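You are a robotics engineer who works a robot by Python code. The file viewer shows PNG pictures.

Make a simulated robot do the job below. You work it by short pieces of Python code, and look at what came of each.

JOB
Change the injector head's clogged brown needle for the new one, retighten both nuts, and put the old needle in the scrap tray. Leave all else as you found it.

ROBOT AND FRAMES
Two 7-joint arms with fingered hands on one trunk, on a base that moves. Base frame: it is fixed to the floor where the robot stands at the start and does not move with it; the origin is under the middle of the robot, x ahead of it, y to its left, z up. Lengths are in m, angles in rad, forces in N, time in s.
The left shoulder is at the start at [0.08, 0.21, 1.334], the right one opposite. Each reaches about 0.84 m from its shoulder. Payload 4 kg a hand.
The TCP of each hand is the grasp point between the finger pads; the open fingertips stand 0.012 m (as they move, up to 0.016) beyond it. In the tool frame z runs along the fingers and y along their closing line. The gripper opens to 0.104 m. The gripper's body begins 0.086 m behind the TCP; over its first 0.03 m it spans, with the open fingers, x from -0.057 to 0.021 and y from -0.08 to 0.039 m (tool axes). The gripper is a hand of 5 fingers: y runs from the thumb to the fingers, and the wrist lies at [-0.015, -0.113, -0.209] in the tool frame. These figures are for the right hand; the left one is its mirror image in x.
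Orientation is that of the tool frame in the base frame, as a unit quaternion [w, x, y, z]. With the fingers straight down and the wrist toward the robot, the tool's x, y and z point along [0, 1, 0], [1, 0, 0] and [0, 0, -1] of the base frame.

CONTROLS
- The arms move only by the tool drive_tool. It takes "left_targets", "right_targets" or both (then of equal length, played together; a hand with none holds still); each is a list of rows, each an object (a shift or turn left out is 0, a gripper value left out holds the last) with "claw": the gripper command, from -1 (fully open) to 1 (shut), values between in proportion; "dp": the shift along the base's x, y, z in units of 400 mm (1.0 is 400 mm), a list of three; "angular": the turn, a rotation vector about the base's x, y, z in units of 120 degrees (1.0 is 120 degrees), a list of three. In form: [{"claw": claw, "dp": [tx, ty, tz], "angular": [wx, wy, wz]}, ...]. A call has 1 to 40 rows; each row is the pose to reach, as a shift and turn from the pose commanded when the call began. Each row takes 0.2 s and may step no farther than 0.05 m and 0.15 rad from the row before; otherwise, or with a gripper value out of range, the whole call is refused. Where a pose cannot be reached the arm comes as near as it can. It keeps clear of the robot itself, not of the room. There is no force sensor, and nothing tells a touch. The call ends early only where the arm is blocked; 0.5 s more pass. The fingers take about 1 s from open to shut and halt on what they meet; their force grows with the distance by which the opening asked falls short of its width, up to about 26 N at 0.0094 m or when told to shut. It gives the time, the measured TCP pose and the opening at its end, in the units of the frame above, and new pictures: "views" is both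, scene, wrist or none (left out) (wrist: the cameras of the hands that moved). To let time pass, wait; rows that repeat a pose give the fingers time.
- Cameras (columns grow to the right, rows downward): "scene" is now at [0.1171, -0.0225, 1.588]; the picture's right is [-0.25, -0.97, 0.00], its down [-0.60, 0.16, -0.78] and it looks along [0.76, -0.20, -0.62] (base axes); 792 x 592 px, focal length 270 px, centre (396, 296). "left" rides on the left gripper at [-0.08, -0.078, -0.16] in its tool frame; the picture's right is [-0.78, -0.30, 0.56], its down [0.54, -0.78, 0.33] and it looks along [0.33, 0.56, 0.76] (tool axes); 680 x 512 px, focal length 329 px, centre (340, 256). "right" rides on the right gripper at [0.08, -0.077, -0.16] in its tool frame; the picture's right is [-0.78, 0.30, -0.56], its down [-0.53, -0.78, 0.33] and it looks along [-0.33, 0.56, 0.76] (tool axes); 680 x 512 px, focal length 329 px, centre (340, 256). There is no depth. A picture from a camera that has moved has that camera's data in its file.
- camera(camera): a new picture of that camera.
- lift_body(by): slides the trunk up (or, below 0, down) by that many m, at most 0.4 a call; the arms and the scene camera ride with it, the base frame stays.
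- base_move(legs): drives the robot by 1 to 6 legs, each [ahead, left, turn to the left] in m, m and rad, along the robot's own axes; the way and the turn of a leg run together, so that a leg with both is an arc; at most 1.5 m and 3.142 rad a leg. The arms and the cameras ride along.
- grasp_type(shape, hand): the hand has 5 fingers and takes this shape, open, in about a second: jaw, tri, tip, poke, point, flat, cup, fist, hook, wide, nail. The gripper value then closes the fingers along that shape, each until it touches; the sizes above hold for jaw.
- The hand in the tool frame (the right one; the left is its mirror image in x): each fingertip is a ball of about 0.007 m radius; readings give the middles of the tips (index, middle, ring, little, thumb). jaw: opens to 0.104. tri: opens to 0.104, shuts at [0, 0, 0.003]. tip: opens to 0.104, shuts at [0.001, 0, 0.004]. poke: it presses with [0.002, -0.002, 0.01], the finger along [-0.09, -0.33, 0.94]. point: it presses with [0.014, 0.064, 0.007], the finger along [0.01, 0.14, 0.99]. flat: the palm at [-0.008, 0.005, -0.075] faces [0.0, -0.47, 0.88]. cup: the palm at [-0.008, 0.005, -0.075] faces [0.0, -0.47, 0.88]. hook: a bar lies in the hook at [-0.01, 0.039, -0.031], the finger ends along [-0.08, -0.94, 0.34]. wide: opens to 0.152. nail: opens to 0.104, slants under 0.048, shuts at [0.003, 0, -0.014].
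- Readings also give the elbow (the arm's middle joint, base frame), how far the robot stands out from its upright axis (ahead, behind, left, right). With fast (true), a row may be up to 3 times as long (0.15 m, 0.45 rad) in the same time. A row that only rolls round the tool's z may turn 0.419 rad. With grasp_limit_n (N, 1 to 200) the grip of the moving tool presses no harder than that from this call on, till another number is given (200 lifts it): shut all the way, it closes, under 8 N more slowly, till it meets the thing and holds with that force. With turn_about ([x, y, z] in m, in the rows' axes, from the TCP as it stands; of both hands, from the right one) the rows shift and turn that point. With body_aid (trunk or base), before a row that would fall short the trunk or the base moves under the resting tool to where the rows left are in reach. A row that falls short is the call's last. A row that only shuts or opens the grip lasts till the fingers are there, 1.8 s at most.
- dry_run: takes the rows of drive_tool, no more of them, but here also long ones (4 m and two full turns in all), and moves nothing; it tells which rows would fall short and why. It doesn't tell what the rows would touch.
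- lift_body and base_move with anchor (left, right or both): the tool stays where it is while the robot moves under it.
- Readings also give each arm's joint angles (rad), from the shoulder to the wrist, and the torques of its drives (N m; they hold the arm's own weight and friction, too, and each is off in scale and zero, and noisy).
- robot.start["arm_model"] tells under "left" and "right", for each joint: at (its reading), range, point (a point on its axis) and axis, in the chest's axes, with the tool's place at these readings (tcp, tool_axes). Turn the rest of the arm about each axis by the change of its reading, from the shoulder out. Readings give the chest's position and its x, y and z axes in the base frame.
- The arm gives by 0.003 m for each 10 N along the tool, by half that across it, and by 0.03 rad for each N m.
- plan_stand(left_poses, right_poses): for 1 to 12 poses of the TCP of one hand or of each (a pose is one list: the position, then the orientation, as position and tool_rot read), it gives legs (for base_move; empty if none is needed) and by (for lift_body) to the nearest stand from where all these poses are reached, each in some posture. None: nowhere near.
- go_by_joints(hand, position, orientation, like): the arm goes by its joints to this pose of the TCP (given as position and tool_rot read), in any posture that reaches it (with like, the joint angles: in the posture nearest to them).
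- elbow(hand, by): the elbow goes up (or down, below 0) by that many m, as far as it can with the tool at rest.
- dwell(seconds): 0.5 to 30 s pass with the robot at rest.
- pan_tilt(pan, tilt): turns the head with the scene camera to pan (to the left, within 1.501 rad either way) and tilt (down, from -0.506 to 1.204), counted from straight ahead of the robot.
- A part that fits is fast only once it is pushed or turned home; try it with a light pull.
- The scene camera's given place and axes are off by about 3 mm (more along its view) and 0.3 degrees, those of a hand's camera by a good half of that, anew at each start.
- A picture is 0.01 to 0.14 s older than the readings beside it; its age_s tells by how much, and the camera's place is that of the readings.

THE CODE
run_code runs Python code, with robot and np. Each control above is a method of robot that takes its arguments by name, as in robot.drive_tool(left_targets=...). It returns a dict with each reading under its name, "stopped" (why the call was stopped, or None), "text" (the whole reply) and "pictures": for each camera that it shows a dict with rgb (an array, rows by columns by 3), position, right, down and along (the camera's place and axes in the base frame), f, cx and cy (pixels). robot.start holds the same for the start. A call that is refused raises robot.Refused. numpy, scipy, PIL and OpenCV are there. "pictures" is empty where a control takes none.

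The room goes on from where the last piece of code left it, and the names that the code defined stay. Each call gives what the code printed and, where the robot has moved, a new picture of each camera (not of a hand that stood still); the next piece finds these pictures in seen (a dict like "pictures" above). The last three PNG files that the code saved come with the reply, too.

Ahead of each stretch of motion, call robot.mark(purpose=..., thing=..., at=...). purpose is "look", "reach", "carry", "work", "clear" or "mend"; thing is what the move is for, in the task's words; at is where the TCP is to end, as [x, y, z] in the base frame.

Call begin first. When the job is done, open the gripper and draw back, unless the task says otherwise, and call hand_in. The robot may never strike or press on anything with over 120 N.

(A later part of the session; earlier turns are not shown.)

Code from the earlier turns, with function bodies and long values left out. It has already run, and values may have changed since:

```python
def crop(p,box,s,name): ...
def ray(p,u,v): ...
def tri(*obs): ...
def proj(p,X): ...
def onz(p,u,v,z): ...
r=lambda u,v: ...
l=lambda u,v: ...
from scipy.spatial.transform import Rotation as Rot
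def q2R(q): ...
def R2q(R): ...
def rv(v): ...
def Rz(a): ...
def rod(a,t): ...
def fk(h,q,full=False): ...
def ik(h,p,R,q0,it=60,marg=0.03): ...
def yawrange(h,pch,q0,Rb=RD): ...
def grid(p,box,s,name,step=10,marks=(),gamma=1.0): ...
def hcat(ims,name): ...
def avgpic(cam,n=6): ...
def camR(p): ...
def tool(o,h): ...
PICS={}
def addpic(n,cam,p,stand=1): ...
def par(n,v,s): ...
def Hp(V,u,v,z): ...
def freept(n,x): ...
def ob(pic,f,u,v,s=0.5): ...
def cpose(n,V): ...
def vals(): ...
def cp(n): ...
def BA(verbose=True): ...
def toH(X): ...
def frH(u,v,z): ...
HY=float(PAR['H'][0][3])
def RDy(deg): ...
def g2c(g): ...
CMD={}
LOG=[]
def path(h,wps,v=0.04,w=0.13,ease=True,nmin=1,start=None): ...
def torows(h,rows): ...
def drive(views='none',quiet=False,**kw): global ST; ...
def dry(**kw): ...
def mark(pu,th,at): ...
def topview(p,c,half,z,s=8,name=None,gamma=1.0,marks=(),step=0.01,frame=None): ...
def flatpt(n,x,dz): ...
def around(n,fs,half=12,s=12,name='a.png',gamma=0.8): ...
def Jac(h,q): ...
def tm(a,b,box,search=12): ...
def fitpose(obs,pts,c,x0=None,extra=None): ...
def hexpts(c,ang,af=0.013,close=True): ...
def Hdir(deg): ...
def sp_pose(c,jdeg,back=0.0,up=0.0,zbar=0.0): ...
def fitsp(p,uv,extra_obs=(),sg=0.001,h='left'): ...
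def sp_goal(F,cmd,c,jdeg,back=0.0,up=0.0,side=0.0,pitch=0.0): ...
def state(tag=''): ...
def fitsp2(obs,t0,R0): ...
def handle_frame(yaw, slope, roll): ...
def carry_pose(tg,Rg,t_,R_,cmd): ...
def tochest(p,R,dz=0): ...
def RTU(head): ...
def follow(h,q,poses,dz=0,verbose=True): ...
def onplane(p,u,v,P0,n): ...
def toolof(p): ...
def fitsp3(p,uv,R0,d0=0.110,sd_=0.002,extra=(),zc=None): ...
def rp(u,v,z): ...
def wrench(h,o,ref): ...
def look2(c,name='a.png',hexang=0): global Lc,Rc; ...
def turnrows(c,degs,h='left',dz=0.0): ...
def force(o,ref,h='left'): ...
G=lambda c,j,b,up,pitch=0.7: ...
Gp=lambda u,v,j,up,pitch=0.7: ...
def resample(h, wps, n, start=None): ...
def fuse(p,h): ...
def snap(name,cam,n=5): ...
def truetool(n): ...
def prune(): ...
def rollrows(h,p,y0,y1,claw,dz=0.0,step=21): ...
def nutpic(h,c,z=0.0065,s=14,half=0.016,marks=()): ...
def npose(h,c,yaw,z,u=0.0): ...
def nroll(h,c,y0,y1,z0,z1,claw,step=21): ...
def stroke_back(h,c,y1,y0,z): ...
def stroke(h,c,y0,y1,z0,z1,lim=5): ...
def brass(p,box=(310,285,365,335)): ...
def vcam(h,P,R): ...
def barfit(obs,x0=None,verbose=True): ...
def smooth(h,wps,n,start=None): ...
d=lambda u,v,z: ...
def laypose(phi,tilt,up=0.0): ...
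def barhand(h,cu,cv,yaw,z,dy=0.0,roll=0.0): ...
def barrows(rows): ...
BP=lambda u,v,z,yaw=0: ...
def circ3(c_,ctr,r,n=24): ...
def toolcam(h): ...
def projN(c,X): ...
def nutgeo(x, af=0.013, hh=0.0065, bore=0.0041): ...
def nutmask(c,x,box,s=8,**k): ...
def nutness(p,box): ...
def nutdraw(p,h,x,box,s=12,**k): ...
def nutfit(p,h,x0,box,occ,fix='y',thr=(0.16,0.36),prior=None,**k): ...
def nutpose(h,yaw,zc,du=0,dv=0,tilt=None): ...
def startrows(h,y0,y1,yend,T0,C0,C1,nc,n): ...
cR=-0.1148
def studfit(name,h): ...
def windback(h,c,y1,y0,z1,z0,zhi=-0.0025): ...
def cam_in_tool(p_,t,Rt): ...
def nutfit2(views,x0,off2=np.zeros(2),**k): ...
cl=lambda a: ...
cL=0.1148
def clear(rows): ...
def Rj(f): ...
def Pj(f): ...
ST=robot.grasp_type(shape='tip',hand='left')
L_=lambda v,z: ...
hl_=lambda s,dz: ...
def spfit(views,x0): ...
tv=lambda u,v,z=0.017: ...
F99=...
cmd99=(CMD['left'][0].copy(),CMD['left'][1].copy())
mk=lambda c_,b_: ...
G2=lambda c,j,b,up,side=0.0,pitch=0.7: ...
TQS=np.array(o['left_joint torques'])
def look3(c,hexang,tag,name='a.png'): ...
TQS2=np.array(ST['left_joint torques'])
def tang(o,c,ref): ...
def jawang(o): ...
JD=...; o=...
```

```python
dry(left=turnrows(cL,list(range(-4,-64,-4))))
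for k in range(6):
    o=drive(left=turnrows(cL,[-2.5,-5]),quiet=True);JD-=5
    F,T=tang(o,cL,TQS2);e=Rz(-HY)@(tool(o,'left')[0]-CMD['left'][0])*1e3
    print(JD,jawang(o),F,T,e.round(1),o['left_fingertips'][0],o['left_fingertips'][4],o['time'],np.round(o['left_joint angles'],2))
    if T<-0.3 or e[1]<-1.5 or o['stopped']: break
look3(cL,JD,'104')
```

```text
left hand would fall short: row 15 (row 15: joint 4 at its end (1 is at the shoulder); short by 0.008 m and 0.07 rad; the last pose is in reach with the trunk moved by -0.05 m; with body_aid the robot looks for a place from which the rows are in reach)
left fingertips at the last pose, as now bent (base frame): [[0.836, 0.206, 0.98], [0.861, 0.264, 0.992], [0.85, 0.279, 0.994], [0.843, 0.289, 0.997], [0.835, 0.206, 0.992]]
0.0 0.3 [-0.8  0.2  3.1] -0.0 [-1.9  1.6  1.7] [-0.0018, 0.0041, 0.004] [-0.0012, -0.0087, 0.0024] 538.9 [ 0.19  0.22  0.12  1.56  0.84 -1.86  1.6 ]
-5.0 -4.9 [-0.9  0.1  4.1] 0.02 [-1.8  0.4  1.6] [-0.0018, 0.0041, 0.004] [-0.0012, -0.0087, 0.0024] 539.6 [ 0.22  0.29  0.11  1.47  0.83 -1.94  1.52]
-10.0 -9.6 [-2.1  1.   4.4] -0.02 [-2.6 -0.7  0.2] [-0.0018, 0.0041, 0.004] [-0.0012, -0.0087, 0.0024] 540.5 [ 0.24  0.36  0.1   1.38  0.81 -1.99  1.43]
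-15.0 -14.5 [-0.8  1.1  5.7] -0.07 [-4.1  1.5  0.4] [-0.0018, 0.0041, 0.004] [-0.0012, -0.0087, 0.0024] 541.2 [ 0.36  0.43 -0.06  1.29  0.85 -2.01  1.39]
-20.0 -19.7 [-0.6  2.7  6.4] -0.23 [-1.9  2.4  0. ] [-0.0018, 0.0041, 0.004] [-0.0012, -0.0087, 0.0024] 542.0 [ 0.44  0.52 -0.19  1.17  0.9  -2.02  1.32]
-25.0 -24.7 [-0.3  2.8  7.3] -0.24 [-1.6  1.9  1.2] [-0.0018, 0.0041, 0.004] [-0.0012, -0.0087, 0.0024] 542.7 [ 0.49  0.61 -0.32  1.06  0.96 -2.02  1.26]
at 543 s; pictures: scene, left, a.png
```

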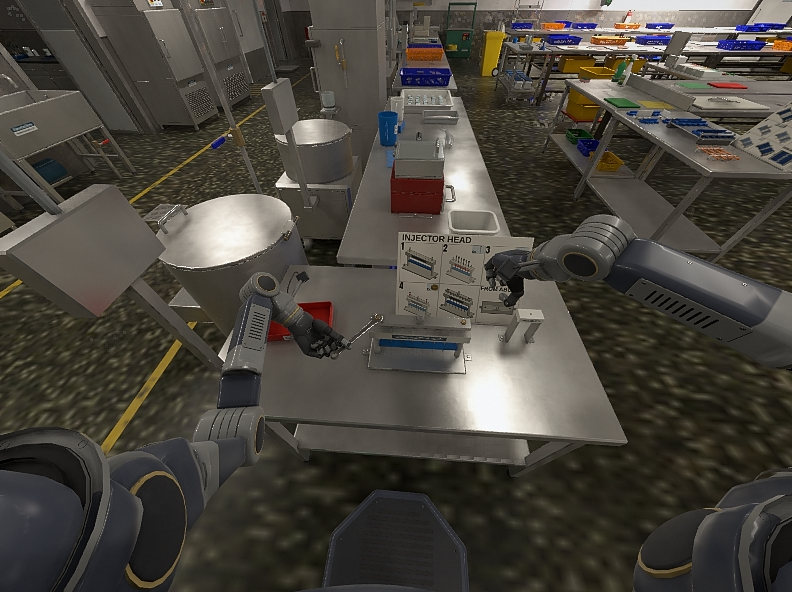

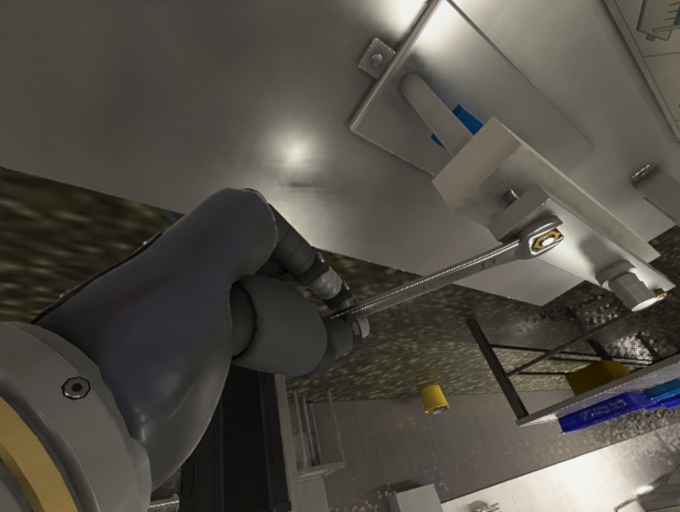

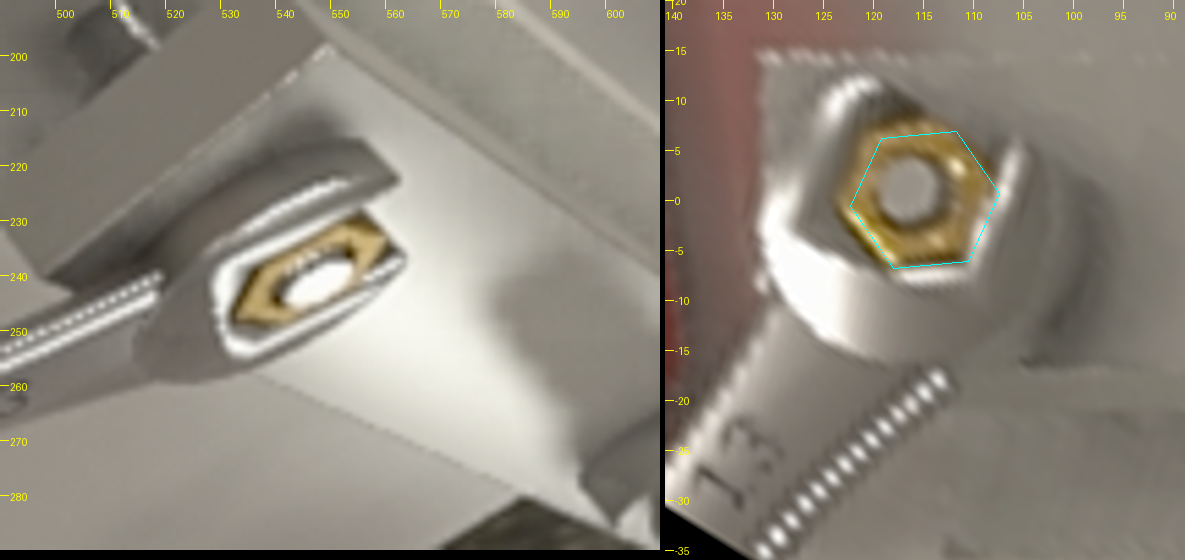

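```python
import inspect
pl=snap('Lq1','left',3);pr=snap('Rq1','right',4);ps=snap('Sq1','scene',2)
from PIL import Image
Image.fromarray(np.asarray(pl['rgb']).astype(np.uint8)).save('a.png')
Image.fromarray(np.asarray(pr['rgb']).astype(np.uint8)).save('b.png')
Image.fromarray(np.asarray(ps['rgb']).astype(np.uint8)).save('c.png')
print(ST['left_joint torques'],TQS2, ST.keys())
```

```text
[-0.06, 11.41, 1.89, 5.24, 1.0, 0.18, -0.02] [ 0.41  3.9   1.11  6.51  0.36  1.07 -0.03] dict_keys(['stopped', 'text', 'time', 'left_position', 'left_tool_rot', 'left_finger_gap', 'left_shape', 'left_fingertips', 'left_joint angles', 'left_joint torques', 'left_elbow', 'right_position', 'right_tool_rot', 'right_finger_gap', 'right_shape', 'right_fingertips', 'right_joint angles', 'right_joint torques', 'right_elbow', "left joints allow a turn about the tool's z of", 'trunk travel left (down, up)', 'robot x, y, heading', 'stands out', 'chest position', 'chest axes', 'head pan, tilt', 'pictures'])
at 543 s; pictures: a.png, b.png, c.png
```

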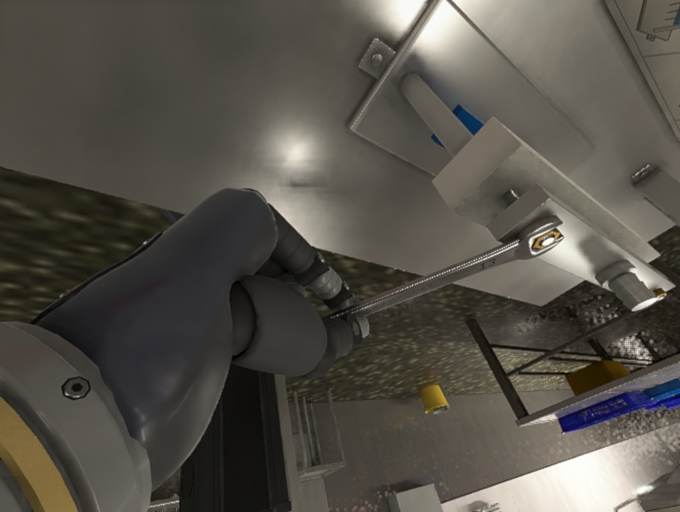

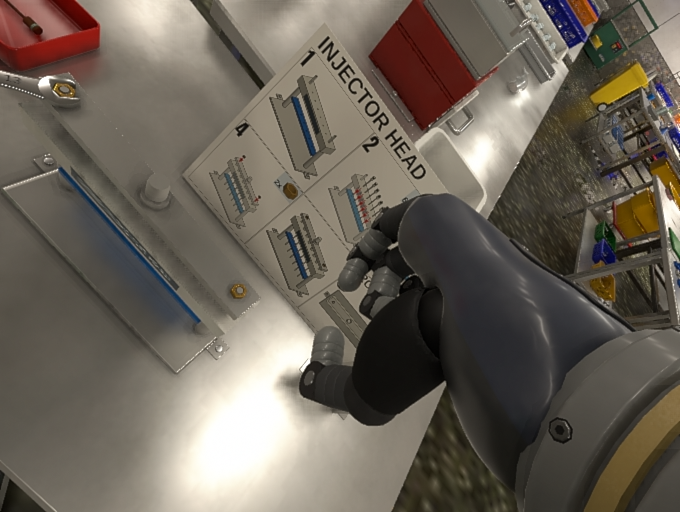

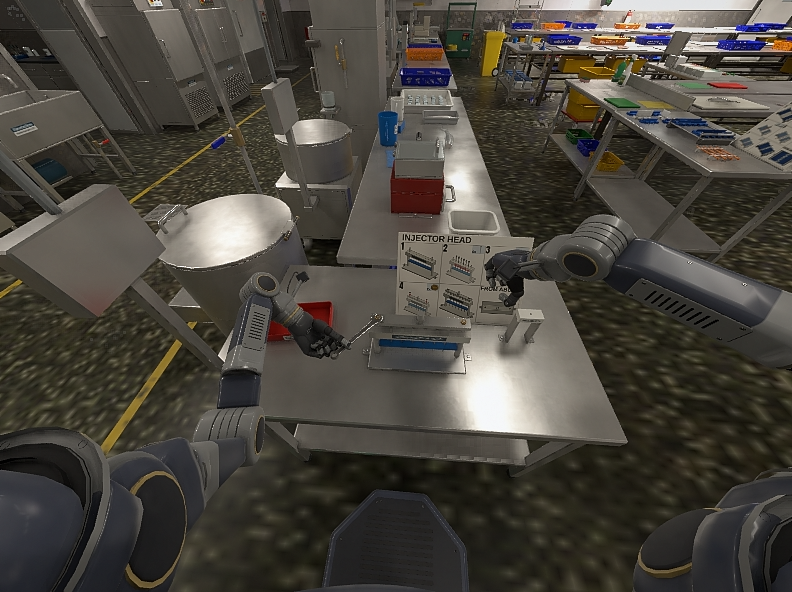

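```python
pr=snap('Rq2','right',10)
p0=cp('R5');p1=cp('Rq2')
print(p0['position'],p1['position'])
ims=[]
for p in (p0,p1):
    c=proj(p,frH(0,cR,0.004));ims.append(grid(p,(c[0]-20,c[1]-20,c[0]+20,c[1]+20),14,None,10,gamma=0.7))
hcat(ims,'a.png')
ims=[]
for p in (p0,p1):
    c=proj(p,frH(0,cL,0.004));ims.append(grid(p,(c[0]-20,c[1]-20,c[0]+20,c[1]+20),14,None,10,gamma=0.7))
hcat(ims,'b.png')
print(list(PICS.keys()))
```

```text
[ 0.8525 -0.1289  1.2921] [ 0.853  -0.1275  1.2927]
['S0', 'R0', 'L0', 'S1', 'S2', 'R2', 'L2', 'L3', 'S3', 'L4', 'L7', 'L16', 'L17', 'L19', 'L20', 'L36', 'R5', 'L37', 'R7', 'L42', 'R8', 'R9', 'N1', 'N2', 'Nn', 'E1', 'E2', 'E3', 'R10', 'L43', 'R11', 'L44', 'R12', 'EL0', 'NL1', 'L45', 'L46', 'R13', 'S46', 'L47', 'L48', 'R14', 'L49', 'R15', 'R16', 'L50', 'R17', 'L51', 'R18', 'R19', 'L52', 'R20', 'R21', 'L53', 'L54', 'R22', 'L55', 'L56', 'L57', 'L58', 'L59', 'L60', 'L61', 'R23', 'L62', 'R24', 'R25', 'R26', 'L63', 'R27', 'L64', 'R28', 'L65', 'R29', 'L66', 'S66', 'R30', 'L67', 'L68', 'R31', 'L69', 'R32', 'L70', 'R33', 'L71', 'R34', 'L72', 'R35', 'L73', 'R36', 'L74', 'R37', 'L75', 'R38', 'L76', 'R39', 'L77', 'R40', 'R41', 'R42', 'R43', 'R44', 'R45', 'R46', 'R47', 'R48', 'R49', 'R50', 'R51', 'R52', 'R53', 'R54', 'R55', 'R56', 'R57', 'R58_0', 'R59_0', 'R58_1', 'R59_1', 'S70', 'L78', 'R60', 'R61', 'R62', 'R63', 'R64', 'R65', 'R66', 'R67', 'R68', 'L79', 'L80', 'L81', 'L82', 'R69', 'L83', 'R70', 'L84', 'R71', 'L85', 'R72', 'L86', 'R73', 'L87', 'R74', 'L88_0', 'L89_0', 'L88_1', 'L89_1', 'L88_2', 'L89_2', 'L90_0', 'L91_0', 'L90_1', 'L91_1', 'L92', 'L93', 'R75', 'L94', 'R76', 'L95', 'R77', 'L96', 'L97', 'S97', 'L98', 'L99', 'R78', 'L100', 'R100', 'L101', 'R101', 'L102', 'R102', 'L103', 'R103', 'L104', 'R104', 'Lq1', 'Rq1', 'Sq1', 'Rq2']
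at 543 s; pictures: a.png, b.png
```

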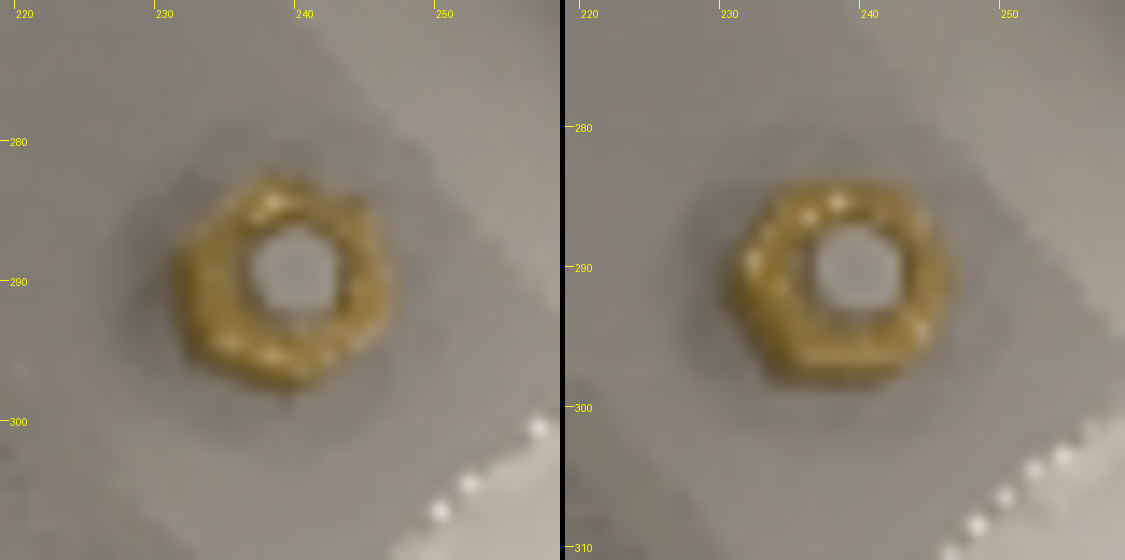

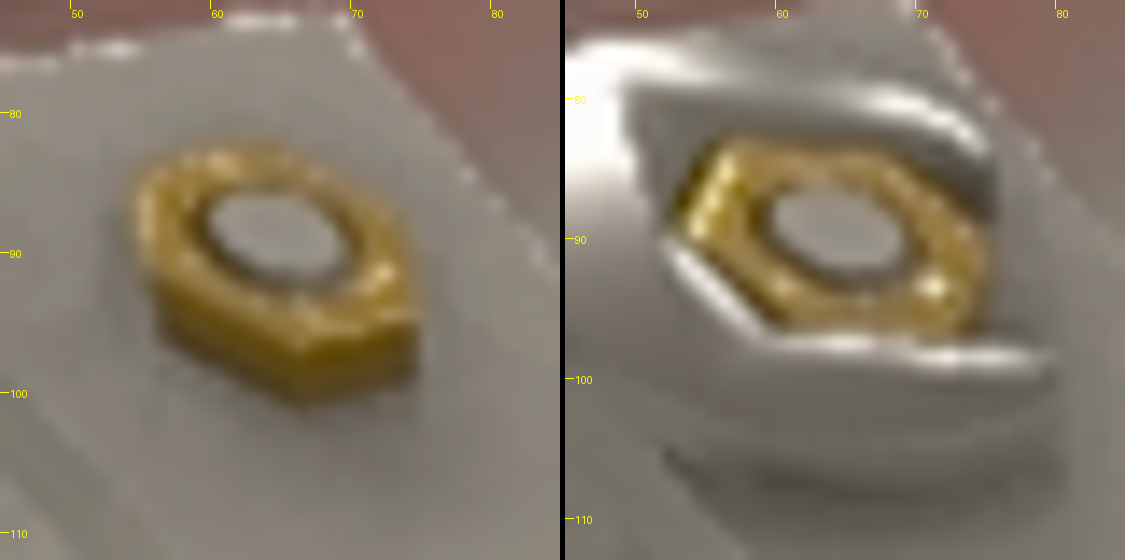

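```python
REF=np.array(ST['left_joint torques'])
mark('work','left nut',turnrows(cL,[-22])[0][0])
def tighten(c,jmin,step=5.5,Tstop=0.6):
    global JD,REF
    while JD-step>=jmin-0.01:
        o=drive(left=turnrows(c,[-step*0.5,-step]),quiet=True);JD-=step
        t,R=tool(o,'left');e=Rz(-HY)@(t-CMD['left'][0])*1e3
        F,T=tang(o,c,REF)
        print('JD',JD,'meas',jawang(o),'err',e.round(1),'F',F,'T',T,'gap',o['left_finger_gap'],'q',np.round(o['left_joint angles'],2),o['left_joint torques'])
        if abs(T)>Tstop or np.linalg.norm(e[:2]-[-2,1.5])>3 or o['stopped']: break
tighten(cL,-47)
look3(cL,JD,'105')
```

```text
JD -30.5 meas -30.3 err [-3.1  2.   0.8] F [0.8 1.3 1.3] T -0.17 gap 0.0 q [ 0.51  0.7  -0.43  0.92  1.02 -2.01  1.17] [0.3, 12.56, 2.32, 5.7, 1.02, 0.17, 0.03]
JD -36.0 meas -36.3 err [-0.7  3.1 -0.4] F [0.9 0.7 1.7] T -0.13 gap 0.0 q [ 0.47  0.81 -0.46  0.75  1.02 -2.02  1.04] [-0.42, 13.47, 2.46, 5.51, 0.99, 0.03, 0.08]
JD -41.5 meas -41.3 err [-0.8  3.3  0.8] F [0.9 0.4 2.5] T -0.11 gap 0.0 q [ 0.42  0.92 -0.48  0.57  1.01 -2.02  0.92] [-0.94, 14.81, 2.55, 4.33, 1.05, -0.1, 0.04]
JD -47.0 meas -46.8 err [ 0.1  3.  -0.3] F [ 2.  -0.   3.5] T -0.2 gap 0.0 q [ 0.34  1.05 -0.52  0.32  0.99 -1.99  0.75] [-0.9, 15.15, 2.35, 5.27, 1.27, -0.09, 0.14]
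at 546 s; pictures: scene, left, a.png
```

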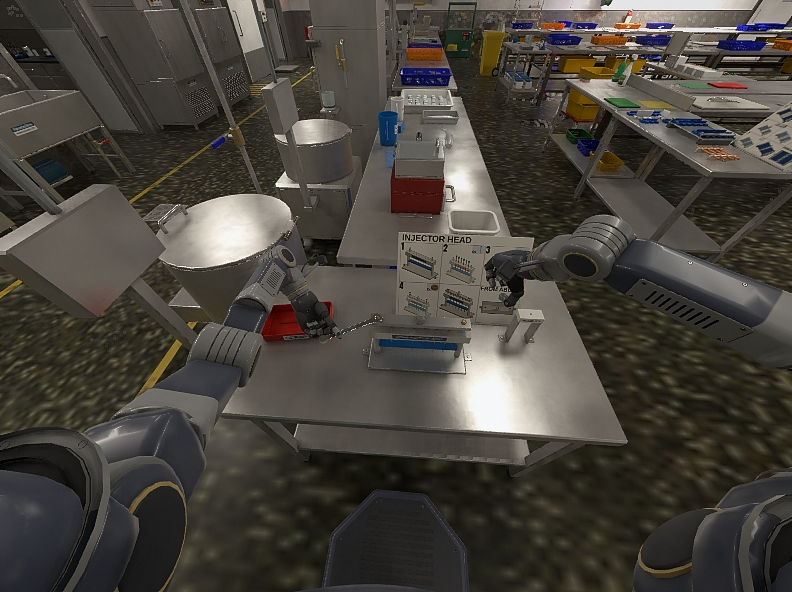

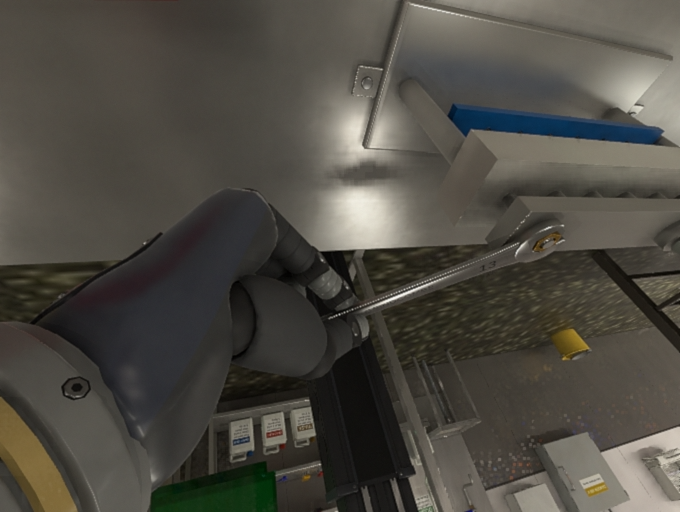

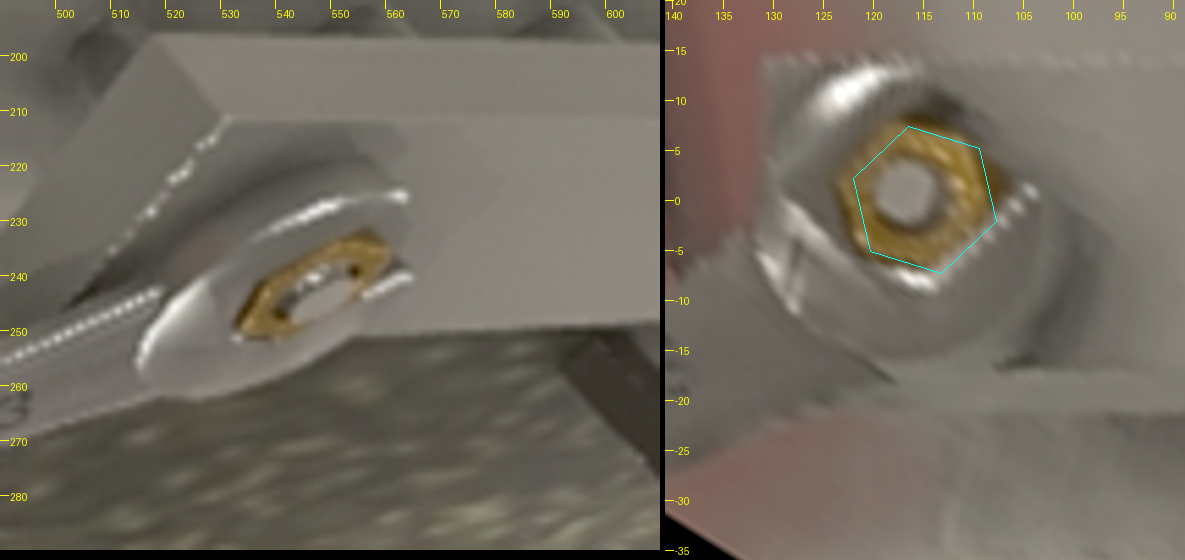

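```python
for i,l in enumerate(LOG):
    h,t,pc,Rc,pm,Rm,gap,q,tq=l
    if h=='left' and t<175:
        X=toH(pm);e=Rz(-HY)@(pm-pc)*1e3
        aL=np.degrees(np.arctan2(-(X[1]-cL),-X[0]));aR=np.degrees(np.arctan2(-(X[1]-cR),-X[0]))
        print(i,round(t,1),X.round(3),'aL %.1f aR %.1f'%(aL,aR),'rL %.3f rR %.3f'%(np.hypot(X[0],X[1]-cL),np.hypot(X[0],X[1]-cR)),e.round(1),gap,tq)
```

```text
0 7.7 [-0.15   0.449 -0.094] aL -65.8 aR -75.1 rL 0.367 rR 0.584 [-1.7 -0.3  2.2] 0.0497 [-0.18  5.43  0.4   6.1   0.54  0.48 -0.06]
1 10.3 [-0.153  0.446 -0.15 ] aL -65.1 aR -74.7 rL 0.365 rR 0.581 [-1.5  0.3 -0. ] 0.0303 [-0.53  4.64  0.17  6.73  0.39  0.45  0.03]
2 11.6 [-0.15   0.444 -0.183] aL -65.5 aR -75.0 rL 0.362 rR 0.578 [-1.8  0.5  0. ] 0.026 [-0.22  4.75  0.28  5.84  0.55  0.46 -0.06]
3 12.5 [-0.149  0.444 -0.187] aL -65.7 aR -75.1 rL 0.361 rR 0.578 [-0.6  0.3  0.6] 0.026 [ 0.08  5.03  0.4   6.2   0.53  0.52 -0.09]
4 13.2 [-0.149  0.443 -0.188] aL -65.5 aR -75.0 rL 0.361 rR 0.578 [-1.2 -0.2  2.4] 0.026 [-0.45  4.53  0.24  5.16  0.23  0.24 -0.01]
5 13.9 [-0.149  0.443 -0.188] aL -65.6 aR -75.1 rL 0.360 rR 0.577 [-0.7 -0.3  2.4] 0.0152 [-0.22  4.17  0.79  5.01  0.09  0.23 -0.06]
6 15.4 [-0.148  0.443 -0.161] aL -65.7 aR -75.1 rL 0.360 rR 0.577 [-0.3 -0.3 -0.1] 0.0063 [-0.51  5.09 -0.06  6.69  0.62  0.47  0.02]
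7 16.7 [-0.149  0.444 -0.185] aL -65.6 aR -75.1 rL 0.361 rR 0.578 [-0.9  0.3  4.1] 0.007 [-0.3   4.47  0.13  4.63  0.25  0.34 -0.1 ]
8 17.4 [-0.149  0.444 -0.185] aL -65.7 aR -75.1 rL 0.361 rR 0.578 [-0.6  0.6  4. ] 0.0069 [-0.75  3.72 -0.23  4.91  0.15  0.23 -0.09]
9 20.1 [-0.149  0.542 -0.184] aL -70.8 aR -77.2 rL 0.452 rR 0.673 [-0.5  0.4  1.7] 0.0063 [ 0.14  9.08 -0.07  5.77  0.6   0.29 -0.09]
10 21.6 [-0.149  0.541 -0.185] aL -70.7 aR -77.2 rL 0.452 rR 0.673 [-1.  -0.   0.8] 0.0302 [-0.31  8.6  -0.33  5.61  0.66  0.2  -0.01]
11 23.0 [-0.157  0.564 -0.153] aL -70.7 aR -77.0 rL 0.476 rR 0.697 [-2.5  1.5  0.9] 0.0505 [-0.47  9.24 -0.43  5.99  0.62  0.25  0.02]
12 25.6 [-0.155  0.562 -0.176] aL -70.9 aR -77.1 rL 0.473 rR 0.694 [-0.5 -0.2  0.3] 0.0314 [-0.47  8.82 -0.57  5.87  0.64  0.32  0.02]
13 27.9 [-0.154  0.563 -0.177] aL -71.1 aR -77.2 rL 0.474 rR 0.695 [0.2 1.2 0.2] 0.0104 [-0.43  8.83 -0.42  6.16  0.72  0.14 -0.01]
14 32.2 [-0.044  0.241  0.017] aL -70.7 aR -82.9 rL 0.134 rR 0.359 [-2.7  1.9 -0.3] 0.0104 [-0.02  7.72  0.22  5.85 -0.23  0.82 -0.01]
15 33.3 [-0.039  0.234  0.008] aL -71.7 aR -83.6 rL 0.125 rR 0.351 [-2.3  1.3  1.2] 0.0099 [-0.13  7.04  0.38  6.27 -0.1   0.94 -0.03]
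16 34.0 [-0.04   0.234  0.006] aL -71.7 aR -83.5 rL 0.126 rR 0.351 [-1.6  1.3  0.3] 0.0107 [-0.62  8.06  0.27  5.78 -0.21  0.82 -0.03]
17 36.7 [-0.039  0.234  0.006] aL -71.7 aR -83.6 rL 0.126 rR 0.351 [-1.5  1.2  0.4] 0.0108 [-0.39  7.71  0.33  5.66 -0.2   0.84 -0.05]
18 39.9 [-0.028  0.216  0.006] aL -74.7 aR -85.2 rL 0.105 rR 0.332 [-1.7  0.6  0.1] 0.0078 [-0.1   8.39  0.33  6.01 -0.09  0.87 -0.02]
19 44.5 [-0.109  0.353 -0.149] aL -65.4 aR -76.9 rL 0.262 rR 0.480 [-2.2  0.8  0.4] 0.0037 [-0.21  7.89  0.16  6.02  0.16  0.21 -0.04]
20 46.0 [-0.112  0.351 -0.165] aL -64.7 aR -76.5 rL 0.262 rR 0.479 [-2.1 -0.3  0.2] 0.0032 [ 0.04  9.27 -0.59  5.72 -0.14 -0.04 -0.02]
21 48.3 [-0.111  0.351 -0.154] aL -64.9 aR -76.6 rL 0.261 rR 0.479 [-1.2 -0.7  2.7] 0.0401 [ 0.    8.68 -0.03  5.34 -0.2   0.15 -0.02]
22 51.1 [-0.109  0.368 -0.146] aL -66.7 aR -77.3 rL 0.275 rR 0.495 [-2.6 -0.3 -1. ] 0.0401 [-0.59  6.1   0.2   6.4   0.4   0.5   0.01]
23 55.0 [-0.103  0.355 -0.189] aL -66.8 aR -77.7 rL 0.261 rR 0.481 [-1.   1.1  0.7] 0.0253 [-0.14  5.01  0.9   5.16  0.    0.6  -0.08]
24 56.3 [-0.102  0.354 -0.188] aL -66.9 aR -77.7 rL 0.261 rR 0.480 [-0.6  0.5  2.6] 0.0094 [-0.27  3.59  0.71  5.15 -0.08  0.35 -0.01]
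25 57.8 [-0.103  0.353 -0.172] aL -66.6 aR -77.6 rL 0.260 rR 0.480 [-1.5 -0.5  0.4] 0.0049 [-0.8   5.78  0.06  6.19  0.17  0.65  0.  ]
26 62.8 [-0.223  0.27  -0.185] aL -34.8 aR -59.9 rL 0.271 rR 0.445 [-1.3  0.2 -0.3] 0.0 [-0.1   2.73  0.49  5.05 -0.88 -0.2  -0.09]
27 66.3 [-0.223  0.271 -0.186] aL -35.0 aR -60.0 rL 0.272 rR 0.446 [-1.4  1.3  0.3] 0.0439 [-0.09  2.06  0.37  5.65 -0.93 -0.2  -0.05]
28 68.2 [-0.243  0.27  -0.173] aL -32.6 aR -57.7 rL 0.289 rR 0.455 [-0.8  0.2  1.3] 0.0465 [-0.49 -0.91 -0.24  5.62 -1.01  0.05 -0.03]
29 71.4 [-0.243  0.27  -0.173] aL -32.7 aR -57.8 rL 0.288 rR 0.455 [-0.5  0.4  1.2] 0.0206 [-0.31 -0.97  0.05  5.87 -0.94 -0.06 -0.02]
30 73.7 [-0.243  0.27  -0.173] aL -32.7 aR -57.8 rL 0.288 rR 0.455 [-0.5  0.4  1.6] 0.0065 [-0.41 -1.2   0.14  5.72 -1.01  0.   -0.04]
31 76.6 [-0.244  0.27  -0.178] aL -32.5 aR -57.6 rL 0.290 rR 0.456 [-1.9  0.3 -0.5] 0.0057 [-0.36 -1.13 -0.22  5.58 -0.96 -0.08 -0.03]
32 80.1 [-0.242  0.273 -0.166] aL -33.1 aR -58.0 rL 0.289 rR 0.457 [-0.3  0.8  1.8] 0.0056 [-0.16  3.93  0.39  4.89  0.7  -0.84 -0.03]
33 81.6 [-0.242  0.273 -0.143] aL -33.2 aR -58.0 rL 0.289 rR 0.457 [-0.2  1.1 -0.1] 0.0057 [ 0.09  4.72  0.47  4.86  0.72 -0.77 -0.08]
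34 83.6 [-0.242  0.273 -0.142] aL -33.2 aR -58.0 rL 0.289 rR 0.457 [ 0.1  0.9 -0. ] 0.0057 [-0.01  3.58  0.3   5.3   0.8  -0.76 -0.04]
35 88.2 [-0.139  0.143  0.015] aL -11.4 aR -61.7 rL 0.142 rR 0.293 [-0.9 -0.4  1.4] 0.0056 [ 0.09  6.22  0.7   5.41  1.03  0.09 -0.09]
37 92.7 [-0.127  0.144  0.005] aL -13.0 aR -63.9 rL 0.130 rR 0.288 [ 0.7 -0.5  1.3] 0.0056 [-0.21  6.51  0.4   4.89  0.89  0.01 -0.1 ]
38 94.0 [-0.11   0.144  0.005] aL -14.8 aR -67.0 rL 0.113 rR 0.281 [-1.6  1.1  1.5] 0.0056 [-0.23  8.02  0.78  5.24  1.08  0.5  -0.03]
39 95.2 [-0.113  0.126  0.005] aL -5.8 aR -64.9 rL 0.114 rR 0.266 [-1.9  0.8  2. ] 0.0056 [-0.76  6.99  0.52  5.19  1.02  0.43  0.01]
40 96.1 [-0.114  0.113  0.005] aL 0.9 aR -63.4 rL 0.114 rR 0.255 [-2.4  1.1  2.1] 0.0056 [-0.15  6.11  0.65  5.6   1.01  0.33  0.03]
41 97.4 [-0.109  0.084  0.005] aL 15.9 aR -61.2 rL 0.113 rR 0.227 [-1.6 -1.1  1.3] 0.0054 [0.51 4.88 1.32 6.16 0.49 1.24 0.08]
42 101.1 [-0.134 -0.088  0.007] aL 56.6 aR -11.3 rL 0.243 rR 0.137 [-4.3 -0.9  1.8] 0.0054 [0.37 9.3  2.09 6.01 0.4  1.42 0.1 ]
43 103.3 [-0.128 -0.087  0.005] aL 57.6 aR -12.2 rL 0.239 rR 0.131 [-0.8  0.2  0.4] 0.0054 [-0.07  6.92  0.81  6.05  0.81  0.42  0.  ]
44 104.8 [-0.11  -0.088  0.003] aL 61.4 aR -13.8 rL 0.231 rR 0.114 [-1.1  0.3 -0.5] 0.0054 [-0.29  8.72  1.14  6.2   0.8   0.61  0.01]
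45 105.7 [-0.112 -0.1    0.005] aL 62.4 aR -7.6 rL 0.242 rR 0.113 [-0.8  0.9  1.3] 0.0054 [0.27 8.76 2.06 6.33 0.61 1.03 0.02]
46 106.3 [-0.112 -0.104  0.005] aL 62.8 aR -5.3 rL 0.246 rR 0.113 [-0.4  1.3  0.8] 0.0054 [ 0.28  8.95  1.06  5.93  0.7   0.89 -0.05]
47 106.9 [-0.113 -0.11   0.005] aL 63.2 aR -2.5 rL 0.252 rR 0.113 [-1.1  0.7  1.3] 0.0054 [0.16 7.47 1.44 6.57 0.61 0.76 0.  ]
48 107.4 [-0.113 -0.115  0.004] aL 63.9 aR 0.2 rL 0.256 rR 0.113 [-0.5  1.2  0.4] 0.0054 [-0.16  7.54  1.25  5.99  0.55  0.77 -0.1 ]
49 108.3 [-0.113 -0.124  0.005] aL 64.6 aR 4.5 rL 0.264 rR 0.114 [-1.5  0.4  1.1] 0.0054 [0.19 7.87 1.64 6.77 0.42 0.98 0.03]
50 109.2 [-0.111 -0.14   0.004] aL 66.4 aR 12.8 rL 0.278 rR 0.114 [-2.  -0.4  0.2] 0.0054 [ 0.67  8.81  1.71  6.21 -0.01  1.07 -0.05]
51 114.9 [-0.241  0.299 -0.165] aL -37.4 aR -59.8 rL 0.303 rR 0.479 [-1.5  0.7  0.3] 0.0055 [ 0.13  3.08  0.02  4.91  0.71 -0.68 -0.12]
52 118.1 [-0.241  0.3   -0.178] aL -37.4 aR -59.8 rL 0.304 rR 0.479 [-1.7  1.2  0.6] 0.0335 [-0.29  3.79  0.17  4.39  0.56 -0.71 -0.08]
53 126.7 [-0.062  0.272  0.062] aL -68.6 aR -81.0 rL 0.169 rR 0.392 [-1.8  1.5  2. ] 0.0285 [-0.42  7.36  2.53  4.78  0.11  0.74  0.  ]
at 546 s; pictures: none, as the robot has not moved
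```

```python
def yawof(R):
    # inverse of RDy
    M=R@RDy(0).T
    return np.degrees(Rot.from_matrix(M).as_rotvec()[2])
for hh,c in (('left',cL),('right',cR)):
    print(hh)
    for i,l in enumerate(LOG):
        h,t,pc,Rc,pm,Rm,gap,q,tq=l
        X=toH(pm)
        if h==hh and t>120 and np.hypot(X[0],X[1]-c)<0.02 and Rm[2,2]<-0.9:
            print(i,round(t,1),'z %.4f'%X[2],'yaw %.0f meas %.1f'%(yawof(Rc),yawof(Rm)),'gap',gap,'t7',tq[6])
```

```text
left
86 202.1 z 0.0184 yaw -123 meas -123.1 gap 0.0236 t7 0.04
88 204.4 z -0.0057 yaw -123 meas -123.1 gap 0.024 t7 -0.04
91 206.8 z -0.0061 yaw -123 meas -123.1 gap 0.0106 t7 -0.11
92 210.3 z -0.0052 yaw 117 meas 117.1 gap 0.0091 t7 -0.05
93 211.8 z -0.0069 yaw 117 meas 116.7 gap 0.026 t7 -0.13
94 214.8 z -0.0065 yaw -123 meas -122.9 gap 0.0238 t7 -0.05
95 217.1 z -0.0058 yaw -123 meas -123.0 gap 0.0082 t7 0.02
96 220.1 z -0.0062 yaw 117 meas 117.0 gap 0.0081 t7 -0.11
97 221.6 z -0.0066 yaw 117 meas 116.8 gap 0.028 t7 -0.06
98 224.5 z -0.0053 yaw -123 meas -123.3 gap 0.024 t7 -0.01
99 225.6 z -0.0058 yaw -123 meas -123.1 gap 0.0109 t7 -0.06
100 228.6 z -0.0062 yaw 117 meas 117.1 gap 0.0088 t7 -0.07
101 230.1 z -0.0060 yaw 117 meas 116.9 gap 0.0279 t7 -0.09
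102 233.2 z -0.0059 yaw -123 meas -123.1 gap 0.0243 t7 0.01
103 234.8 z -0.0057 yaw -123 meas -123.1 gap 0.0087 t7 -0.1
104 237.9 z -0.0070 yaw 117 meas 117.4 gap 0.0087 t7 -0.09
105 239.4 z -0.0050 yaw 117 meas 117.0 gap 0.0241 t7 -0.01
106 242.3 z -0.0066 yaw -123 meas -122.9 gap 0.0237 t7 -0.04
107 244.1 z -0.0058 yaw -123 meas -122.7 gap 0.0075 t7 0.02
108 247.4 z -0.0048 yaw 117 meas 117.2 gap 0.0081 t7 -0.05
109 247.9 z -0.0031 yaw 117 meas 117.3 gap 0.0074 t7 -0.05
110 248.3 z -0.0045 yaw 117 meas 117.3 gap 0.0075 t7 -0.06
111 249.9 z -0.0054 yaw 117 meas 117.1 gap 0.0244 t7 -0.05
112 253.3 z -0.0058 yaw -123 meas -122.8 gap 0.0244 t7 -0.01
113 255.0 z -0.0053 yaw -123 meas -122.8 gap 0.0076 t7 -0.05
114 258.0 z -0.0046 yaw 117 meas 117.1 gap 0.008 t7 -0.01
115 258.6 z -0.0042 yaw 117 meas 117.1 gap 0.0075 t7 -0.06
116 260.2 z 0.0014 yaw 117 meas 117.0 gap 0.0074 t7 -0.04
155 338.5 z 0.0266 yaw -0 meas -0.5 gap 0.0267 t7 0.0
157 340.1 z 0.0130 yaw -0 meas -0.3 gap 0.0267 t7 0.06
159 341.5 z 0.0023 yaw -0 meas -0.3 gap 0.0267 t7 0.01
161 342.9 z 0.0391 yaw -0 meas -0.6 gap 0.0899 t7 -0.09
209 446.3 z 0.0053 yaw 114 meas 113.7 gap 0.0084 t7 -0.03
210 447.4 z 0.0046 yaw 113 meas 112.9 gap 0.0084 t7 0.05
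211 448.4 z 0.0007 yaw 113 meas 113.0 gap 0.0081 t7 -0.02
212 453.0 z 0.0008 yaw -36 meas -36.0 gap 0.0072 t7 -0.04
213 454.6 z -0.0009 yaw -122 meas -121.9 gap 0.0077 t7 -0.09
214 455.2 z 0.0017 yaw -122 meas -121.9 gap 0.0071 t7 0.03
215 455.8 z 0.0010 yaw -122 meas -121.9 gap 0.0111 t7 -0.04
216 459.0 z -0.0045 yaw 117 meas 117.0 gap 0.0238 t7 -0.05
217 460.5 z -0.0047 yaw 117 meas 117.0 gap 0.0084 t7 -0.02
218 464.0 z -0.0050 yaw -123 meas -122.8 gap 0.0079 t7 0.02
219 466.8 z -0.0055 yaw 117 meas 117.3 gap 0.0233 t7 -0.09
220 468.1 z -0.0057 yaw 117 meas 117.0 gap 0.0122 t7 -0.11
221 471.5 z -0.0057 yaw -123 meas -122.7 gap 0.0098 t7 -0.03
222 475.6 z -0.0039 yaw 117 meas 117.1 gap 0.0247 t7 -0.03
223 477.3 z -0.0056 yaw 117 meas 116.9 gap 0.011 t7 -0.05
224 480.7 z -0.0037 yaw -123 meas -123.3 gap 0.009 t7 -0.04
225 483.5 z -0.0048 yaw 117 meas 116.9 gap 0.0245 t7 -0.09
226 484.8 z -0.0067 yaw 117 meas 116.9 gap 0.0104 t7 -0.09
227 487.8 z -0.0059 yaw -123 meas -123.0 gap 0.0097 t7 -0.04
228 491.6 z -0.0057 yaw 117 meas 117.0 gap 0.024 t7 0.02
229 495.2 z -0.0052 yaw 117 meas 117.0 gap 0.0104 t7 -0.03
230 498.2 z -0.0058 yaw -123 meas -123.3 gap 0.0089 t7 -0.01
231 500.7 z -0.0056 yaw 62 meas 61.8 gap 0.0238 t7 0.01
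232 502.4 z -0.0051 yaw 62 meas 61.8 gap 0.0101 t7 -0.04
233 504.2 z -0.0057 yaw -45 meas -45.3 gap 0.0091 t7 -0.18
234 505.3 z -0.0045 yaw -90 meas -90.1 gap 0.0095 t7 -0.23
235 506.0 z -0.0051 yaw -90 meas -90.1 gap 0.0138 t7 0.01
right
54 126.7 z 0.0290 yaw -126 meas -125.9 gap 0.0274 t7 0.0
55 128.0 z 0.0112 yaw -126 meas -125.9 gap 0.0245 t7 -0.13
56 128.9 z 0.0131 yaw -126 meas -126.0 gap 0.0006 t7 -0.16
57 130.7 z 0.0158 yaw -6 meas -6.1 gap 0.0037 t7 -0.08
58 131.6 z 0.0153 yaw -6 meas -6.1 gap 0.0308 t7 -0.12
59 135.2 z 0.0151 yaw -6 meas -6.1 gap 0.0254 t7 -0.05
60 136.5 z -0.0078 yaw -9 meas -9.0 gap 0.0255 t7 -0.05
61 138.2 z -0.0076 yaw -9 meas -9.0 gap 0.0097 t7 -0.07
62 140.4 z -0.0051 yaw 81 meas 81.1 gap 0.0096 t7 -0.05
63 141.4 z -0.0050 yaw 111 meas 111.1 gap 0.0095 t7 -0.04
64 142.9 z -0.0069 yaw 111 meas 110.9 gap 0.0243 t7 -0.03
65 146.4 z -0.0058 yaw -129 meas -128.8 gap 0.0238 t7 -0.06
66 147.9 z -0.0055 yaw -129 meas -129.2 gap 0.0091 t7 -0.12
67 151.4 z -0.0037 yaw 111 meas 110.9 gap 0.0077 t7 -0.01
68 152.9 z -0.0051 yaw 111 meas 110.9 gap 0.0245 t7 -0.01
69 156.4 z -0.0052 yaw -129 meas -129.1 gap 0.0249 t7 -0.04
70 157.7 z -0.0052 yaw -129 meas -128.9 gap 0.009 t7 -0.04
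71 161.2 z -0.0056 yaw 111 meas 111.0 gap 0.0079 t7 -0.02
72 162.8 z -0.0067 yaw 111 meas 110.8 gap 0.0239 t7 -0.06
73 166.1 z -0.0057 yaw -129 meas -128.9 gap 0.0244 t7 -0.03
74 167.4 z -0.0062 yaw -129 meas -128.9 gap 0.0093 t7 -0.04
75 170.9 z -0.0062 yaw 111 meas 111.0 gap 0.0081 t7 -0.05
76 172.4 z -0.0059 yaw 111 meas 111.0 gap 0.025 t7 -0.04
77 176.0 z -0.0059 yaw -129 meas -129.1 gap 0.0251 t7 -0.06
78 177.7 z -0.0063 yaw -129 meas -128.6 gap 0.0095 t7 -0.06
79 181.3 z -0.0050 yaw 111 meas 111.1 gap 0.0094 t7 -0.02
80 182.8 z -0.0066 yaw 111 meas 111.1 gap 0.0242 t7 -0.1
81 186.2 z -0.0053 yaw -129 meas -129.4 gap 0.0242 t7 -0.01
82 187.7 z -0.0061 yaw -129 meas -129.1 gap 0.0089 t7 -0.05
83 191.4 z -0.0035 yaw 111 meas 110.9 gap 0.0074 t7 0.01
84 192.1 z -0.0025 yaw 111 meas 110.8 gap 0.0074 t7 -0.1
85 192.8 z 0.0001 yaw 111 meas 110.8 gap 0.0073 t7 -0.03
156 338.5 z 0.0263 yaw 0 meas -0.0 gap 0.0238 t7 0.07
158 340.1 z 0.0122 yaw -0 meas -0.0 gap 0.0243 t7 0.0
160 341.5 z 0.0005 yaw -0 meas -0.0 gap 0.0248 t7 0.0
162 342.9 z 0.0372 yaw -0 meas -0.0 gap 0.0893 t7 -0.07
172 363.4 z 0.0066 yaw 108 meas 108.2 gap 0.0079 t7 -0.02
173 365.0 z 0.0055 yaw 108 meas 107.8 gap 0.0079 t7 -0.03
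174 366.0 z -0.0002 yaw 108 meas 107.8 gap 0.008 t7 -0.14
175 369.4 z -0.0012 yaw 0 meas -0.2 gap 0.0085 t7 -0.02
176 371.4 z -0.0011 yaw -126 meas -126.0 gap 0.0086 t7 -0.2
177 372.1 z -0.0008 yaw -126 meas -126.0 gap 0.0079 t7 -0.06
178 372.6 z 0.0015 yaw -126 meas -126.0 gap 0.0075 t7 -0.05
179 374.0 z 0.0014 yaw -126 meas -126.0 gap 0.0256 t7 -0.1
180 378.3 z -0.0056 yaw 111 meas 111.0 gap 0.0255 t7 -0.1
181 380.2 z -0.0051 yaw 111 meas 111.0 gap 0.0081 t7 0.04
182 383.4 z -0.0060 yaw -129 meas -129.5 gap 0.0081 t7 -0.11
183 385.5 z -0.0043 yaw -129 meas -128.8 gap 0.0252 t7 -0.03
184 389.5 z -0.0070 yaw 111 meas 110.7 gap 0.0245 t7 0.0
185 391.0 z -0.0074 yaw 111 meas 110.7 gap 0.0095 t7 -0.09
186 394.2 z -0.0056 yaw -129 meas -129.2 gap 0.0083 t7 -0.14
187 395.8 z -0.0066 yaw -129 meas -129.2 gap 0.0277 t7 -0.04
188 399.1 z -0.0064 yaw 111 meas 110.8 gap 0.0248 t7 -0.03
189 401.0 z -0.0064 yaw 111 meas 110.9 gap 0.0086 t7 -0.08
190 404.3 z -0.0062 yaw -129 meas -129.4 gap 0.0085 t7 -0.28
191 406.6 z -0.0059 yaw -129 meas -129.2 gap 0.0235 t7 0.0
193 411.2 z -0.0064 yaw 111 meas 111.0 gap 0.0124 t7 -0.03
194 414.4 z -0.0051 yaw -129 meas -129.3 gap 0.0089 t7 -0.12
195 415.1 z -0.0047 yaw -129 meas -129.1 gap 0.0168 t7 -0.11
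196 419.4 z -0.0053 yaw 111 meas 110.9 gap 0.0239 t7 -0.1
197 420.9 z -0.0052 yaw 111 meas 110.9 gap 0.0075 t7 -0.06
198 424.0 z -0.0050 yaw -129 meas -129.2 gap 0.008 t7 0.0
199 425.9 z -0.0051 yaw -8 meas -7.8 gap 0.0241 t7 -0.01
200 427.2 z -0.0050 yaw -8 meas -8.1 gap 0.0087 t7 -0.03
201 428.5 z -0.0047 yaw -53 meas -52.8 gap 0.0076 t7 -0.09
202 429.5 z -0.0055 yaw -78 meas -78.1 gap 0.0081 t7 -0.09
203 430.6 z -0.0040 yaw -126 meas -125.8 gap 0.008 t7 -0.06
204 431.2 z -0.0054 yaw -126 meas -125.9 gap 0.0119 t7 -0.11
at 546 s; pictures: none, as the robot has not moved
```

```python
print(robot.start['arm_model']['left'])
print(ST['chest axes'],ST['chest position'])
print(len(LOG),[ (i,round(l[1],1)) for i,l in enumerate(LOG) if l[0]=='left' and l[1]>506])
for i,l in enumerate(LOG):
    h,t,pc,Rc,pm,Rm,gap,q,tq=l
    if h=='left' and t>525:
        X=toH(pm);e=Rz(-HY)@(pm-pc)*1e3;er=Rz(-HY)@Rot.from_matrix(Rm@Rc.T).as_rotvec()*1e3
        aL=np.degrees(np.arctan2(-(X[1]-cL),-X[0]))
        print(i,round(t,1),X.round(3),'aL %.1f'%aL,e.round(1),er.round(0),gap,q.round(2),tq)
```

```text
{'at': [-0.04084, 0.42412, 0.00489, 2.1965, -0.02566, -1.97362, 0.0178], 'range': [[-1.8675, 1.8675], [-1.15192, 2.16421], [-2.56563, 2.56563], [0.03491, 2.56563], [-2.86234, 2.86234], [-2.00713, 2.00713], [-3.00197, 3.00197]], 'point': [[0.0767, 0.2106, 0.0702], [0.0769, 0.2106, 0.0002], [0.1141, 0.2091, -0.0818], [0.1827, 0.2061, -0.2812], [0.2129, 0.2052, -0.1879], [0.3139, 0.2019, -0.0108], [0.3563, 0.2019, -0.0665]], 'axis': [[-0.0023, 0.0004, 1.0], [-0.0408, -0.9992, 0.0004], [-0.4132, 0.0172, 0.9105], [-0.0365, -0.9993, 0.0023], [-0.4955, 0.016, -0.8685], [-0.0142, -0.9998, -0.0104], [-0.6047, 0.0004, 0.7964]], 'slides': [False, False, False, False, False, False, False], 'tcp':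 [0.4282, 0.1868, -0.2196], 'tool_axes': [[0.0, 1.0, -0.0004], [1.0, 0.0, 0.0036], [0.0036, -0.0004, -1.0]]}
[[0.9589, 0.2836, -0.0026], [-0.2836, 0.9589, -0.0003], [0.0024, 0.001, 1.0]] [0.4115, -0.1135, 1.3339]
261 [(236, 508.6), (237, 520.7), (238, 522.4), (239, 523.9), (240, 525.6), (241, 529.4), (242, 530.5), (243, 531.8), (244, 532.9), (245, 533.8), (246, 534.5), (247, 535.2), (248, 536.3), (249, 537.1), (250, 538.0), (251, 538.9), (252, 539.6), (253, 540.5), (254, 541.2), (255, 542.0), (256, 542.7), (257, 543.4), (258, 544.2), (259, 545.0), (260, 545.9)]
240 525.6 [-0.241  0.3   -0.137] aL -37.6 [-2.1  1.1  2.1] [1. 1. 3.] 0.0 [ 0.31  0.04  0.75  1.28  0.59 -1.88  0.89] [-0.36  3.8   0.05  5.05  0.82 -0.79 -0.04]
241 529.4 [-0.127  0.058  0.017] aL 24.0 [-2.1  0.7 -0.2] [ 4.  3. -1.] 0.0 [-0.03 -0.2  -0.12  2.    0.54 -1.19  2.39] [-0.35  3.01  0.2   6.39  0.63  0.66  0.  ]
242 530.5 [-0.12   0.058  0.003] aL 25.4 [-1.8  0.9  0.1] [1. 3. 1.] 0.0 [-0.03 -0.21 -0.13  1.96  0.53 -1.1   2.39] [-0.61  2.59  0.24  6.88  0.55  0.64  0.02]
243 531.8 [-0.105  0.068  0.005] aL 24.2 [-2.5  0.3  1.9] [1. 3. 1.] 0.0 [-0.02 -0.16 -0.11  1.92  0.56 -1.14  2.36] [ 0.41  3.9   1.11  6.51  0.36  1.07 -0.03]
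244 532.9 [-0.11   0.081  0.003] aL 17.2 [-2.9  0.6  0.7] [ 5.  2. -2.] 0.0 [ 0.02 -0.12 -0.03  1.89  0.69 -1.28  2.16] [0.66 4.42 1.05 6.06 0.52 0.88 0.04]
245 533.8 [-0.112  0.088  0.004] aL 13.6 [-2.5  0.1  1.7] [-1. -1. -2.] 0.0 [ 0.05 -0.09  0.01  1.86  0.75 -1.37  2.06] [0.73 5.15 1.54 6.06 0.62 0.98 0.01]
246 534.5 [-0.114  0.096  0.001] aL 9.4 [-3.   0.6 -0.8] [ 5. -3. -0.] 0.0 [ 0.08 -0.05  0.04  1.82  0.78 -1.46  1.97] [0.83 5.63 1.28 5.71 0.84 0.89 0.01]
247 535.2 [-0.114  0.105  0.003] aL 5.0 [-2.5  1.4  1.1] [-0.  2. -3.] 0.0 [ 0.1  -0.    0.07  1.78  0.81 -1.55  1.9 ] [0.4  5.64 1.26 5.72 0.78 0.84 0.02]
248 536.3 [-0.115  0.113  0.003] aL 1.0 [-2.9  1.7  1.3] [-3. -0. -0.] 0.0 [ 0.12  0.04  0.09  1.74  0.84 -1.63  1.82] [0.75 6.23 1.49 5.37 1.05 0.9  0.01]
249 537.1 [-0.114  0.12   0.004] aL -2.6 [-1.8  1.1  2.1] [0. 2. 5.] 0.0 [ 0.14  0.1   0.1   1.69  0.84 -1.71  1.76] [0.36 6.95 1.34 5.4  0.93 1.15 0.02]
250 538.0 [-0.115  0.129  0.004] aL -6.9 [-2.7  1.8  1.9] [ 2. -1.  1.] 0.0 [ 0.17  0.15  0.12  1.63  0.84 -1.78  1.68] [0.21 7.77 0.57 5.32 0.87 0.67 0.08]
251 538.9 [-0.112  0.138  0.004] aL -11.7 [-1.9  1.6  1.7] [6. 2. 4.] 0.0 [ 0.19  0.22  0.12  1.56  0.84 -1.86  1.6 ] [0.26 8.04 0.96 5.31 0.89 0.56 0.05]
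252 539.6 [-0.11   0.146  0.004] aL -16.1 [-1.8  0.4  1.6] [-1.  4.  2.] 0.0 [ 0.22  0.29  0.11  1.47  0.83 -1.94  1.52] [0.09 9.12 0.78 5.15 0.97 0.45 0.02]
253 540.5 [-0.107  0.155  0.002] aL -20.3 [-2.6 -0.7  0.2] [ 0. -2.  7.] 0.0 [ 0.24  0.36  0.1   1.38  0.81 -1.99  1.43] [0.32 9.38 0.54 4.78 0.85 0.09 0.  ]
254 541.2 [-0.105  0.166  0.003] aL -25.9 [-4.1  1.5  0.4] [4. 1. 9.] 0.0 [ 0.36  0.43 -0.06  1.29  0.85 -2.01  1.39] [-0.33  9.96  1.55  5.53  1.    0.32  0.  ]
255 542.0 [-0.098  0.175  0.002] aL -31.6 [-1.9  2.4  0. ] [1. 3. 5.] 0.0 [ 0.44  0.52 -0.19  1.17  0.9  -2.02  1.32] [ 0.1  10.72  1.77  5.44  0.91  0.17  0.07]
256 542.7 [-0.092  0.183  0.003] aL -36.4 [-1.6  1.9  1.2] [2. 0. 5.] 0.0 [ 0.49  0.61 -0.32  1.06  0.96 -2.02  1.26] [-0.06 11.41  1.89  5.24  1.    0.18 -0.02]
257 543.4 [-0.087  0.191  0.003] aL -41.3 [-3.1  2.   0.8] [-4.  5.  3.] 0.0 [ 0.51  0.7  -0.43  0.92  1.02 -2.01  1.17] [ 0.3  12.56  2.32  5.7   1.02  0.17  0.03]
258 544.2 [-0.077  0.2    0.002] aL -47.9 [-0.7  3.1 -0.4] [-4.  3. -5.] 0.0 [ 0.47  0.81 -0.46  0.75  1.02 -2.02  1.04] [-0.42 13.47  2.46  5.51  0.99  0.03  0.08]
259 545.0 [-0.069  0.207  0.003] aL -53.3 [-0.8  3.3  0.8] [1. 3. 4.] 0.0 [ 0.42  0.92 -0.48  0.57  1.01 -2.02  0.92] [-0.94 14.81  2.55  4.33  1.05 -0.1   0.04]
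260 545.9 [-0.059  0.213  0.002] aL -59.0 [ 0.1  3.  -0.3] [-0.  1.  3.] 0.0 [ 0.34  1.05 -0.52  0.32  0.99 -1.99  0.75] [-0.9  15.15  2.35  5.27  1.27 -0.09  0.14]
at 546 s; pictures: none, as the robot has not moved
```

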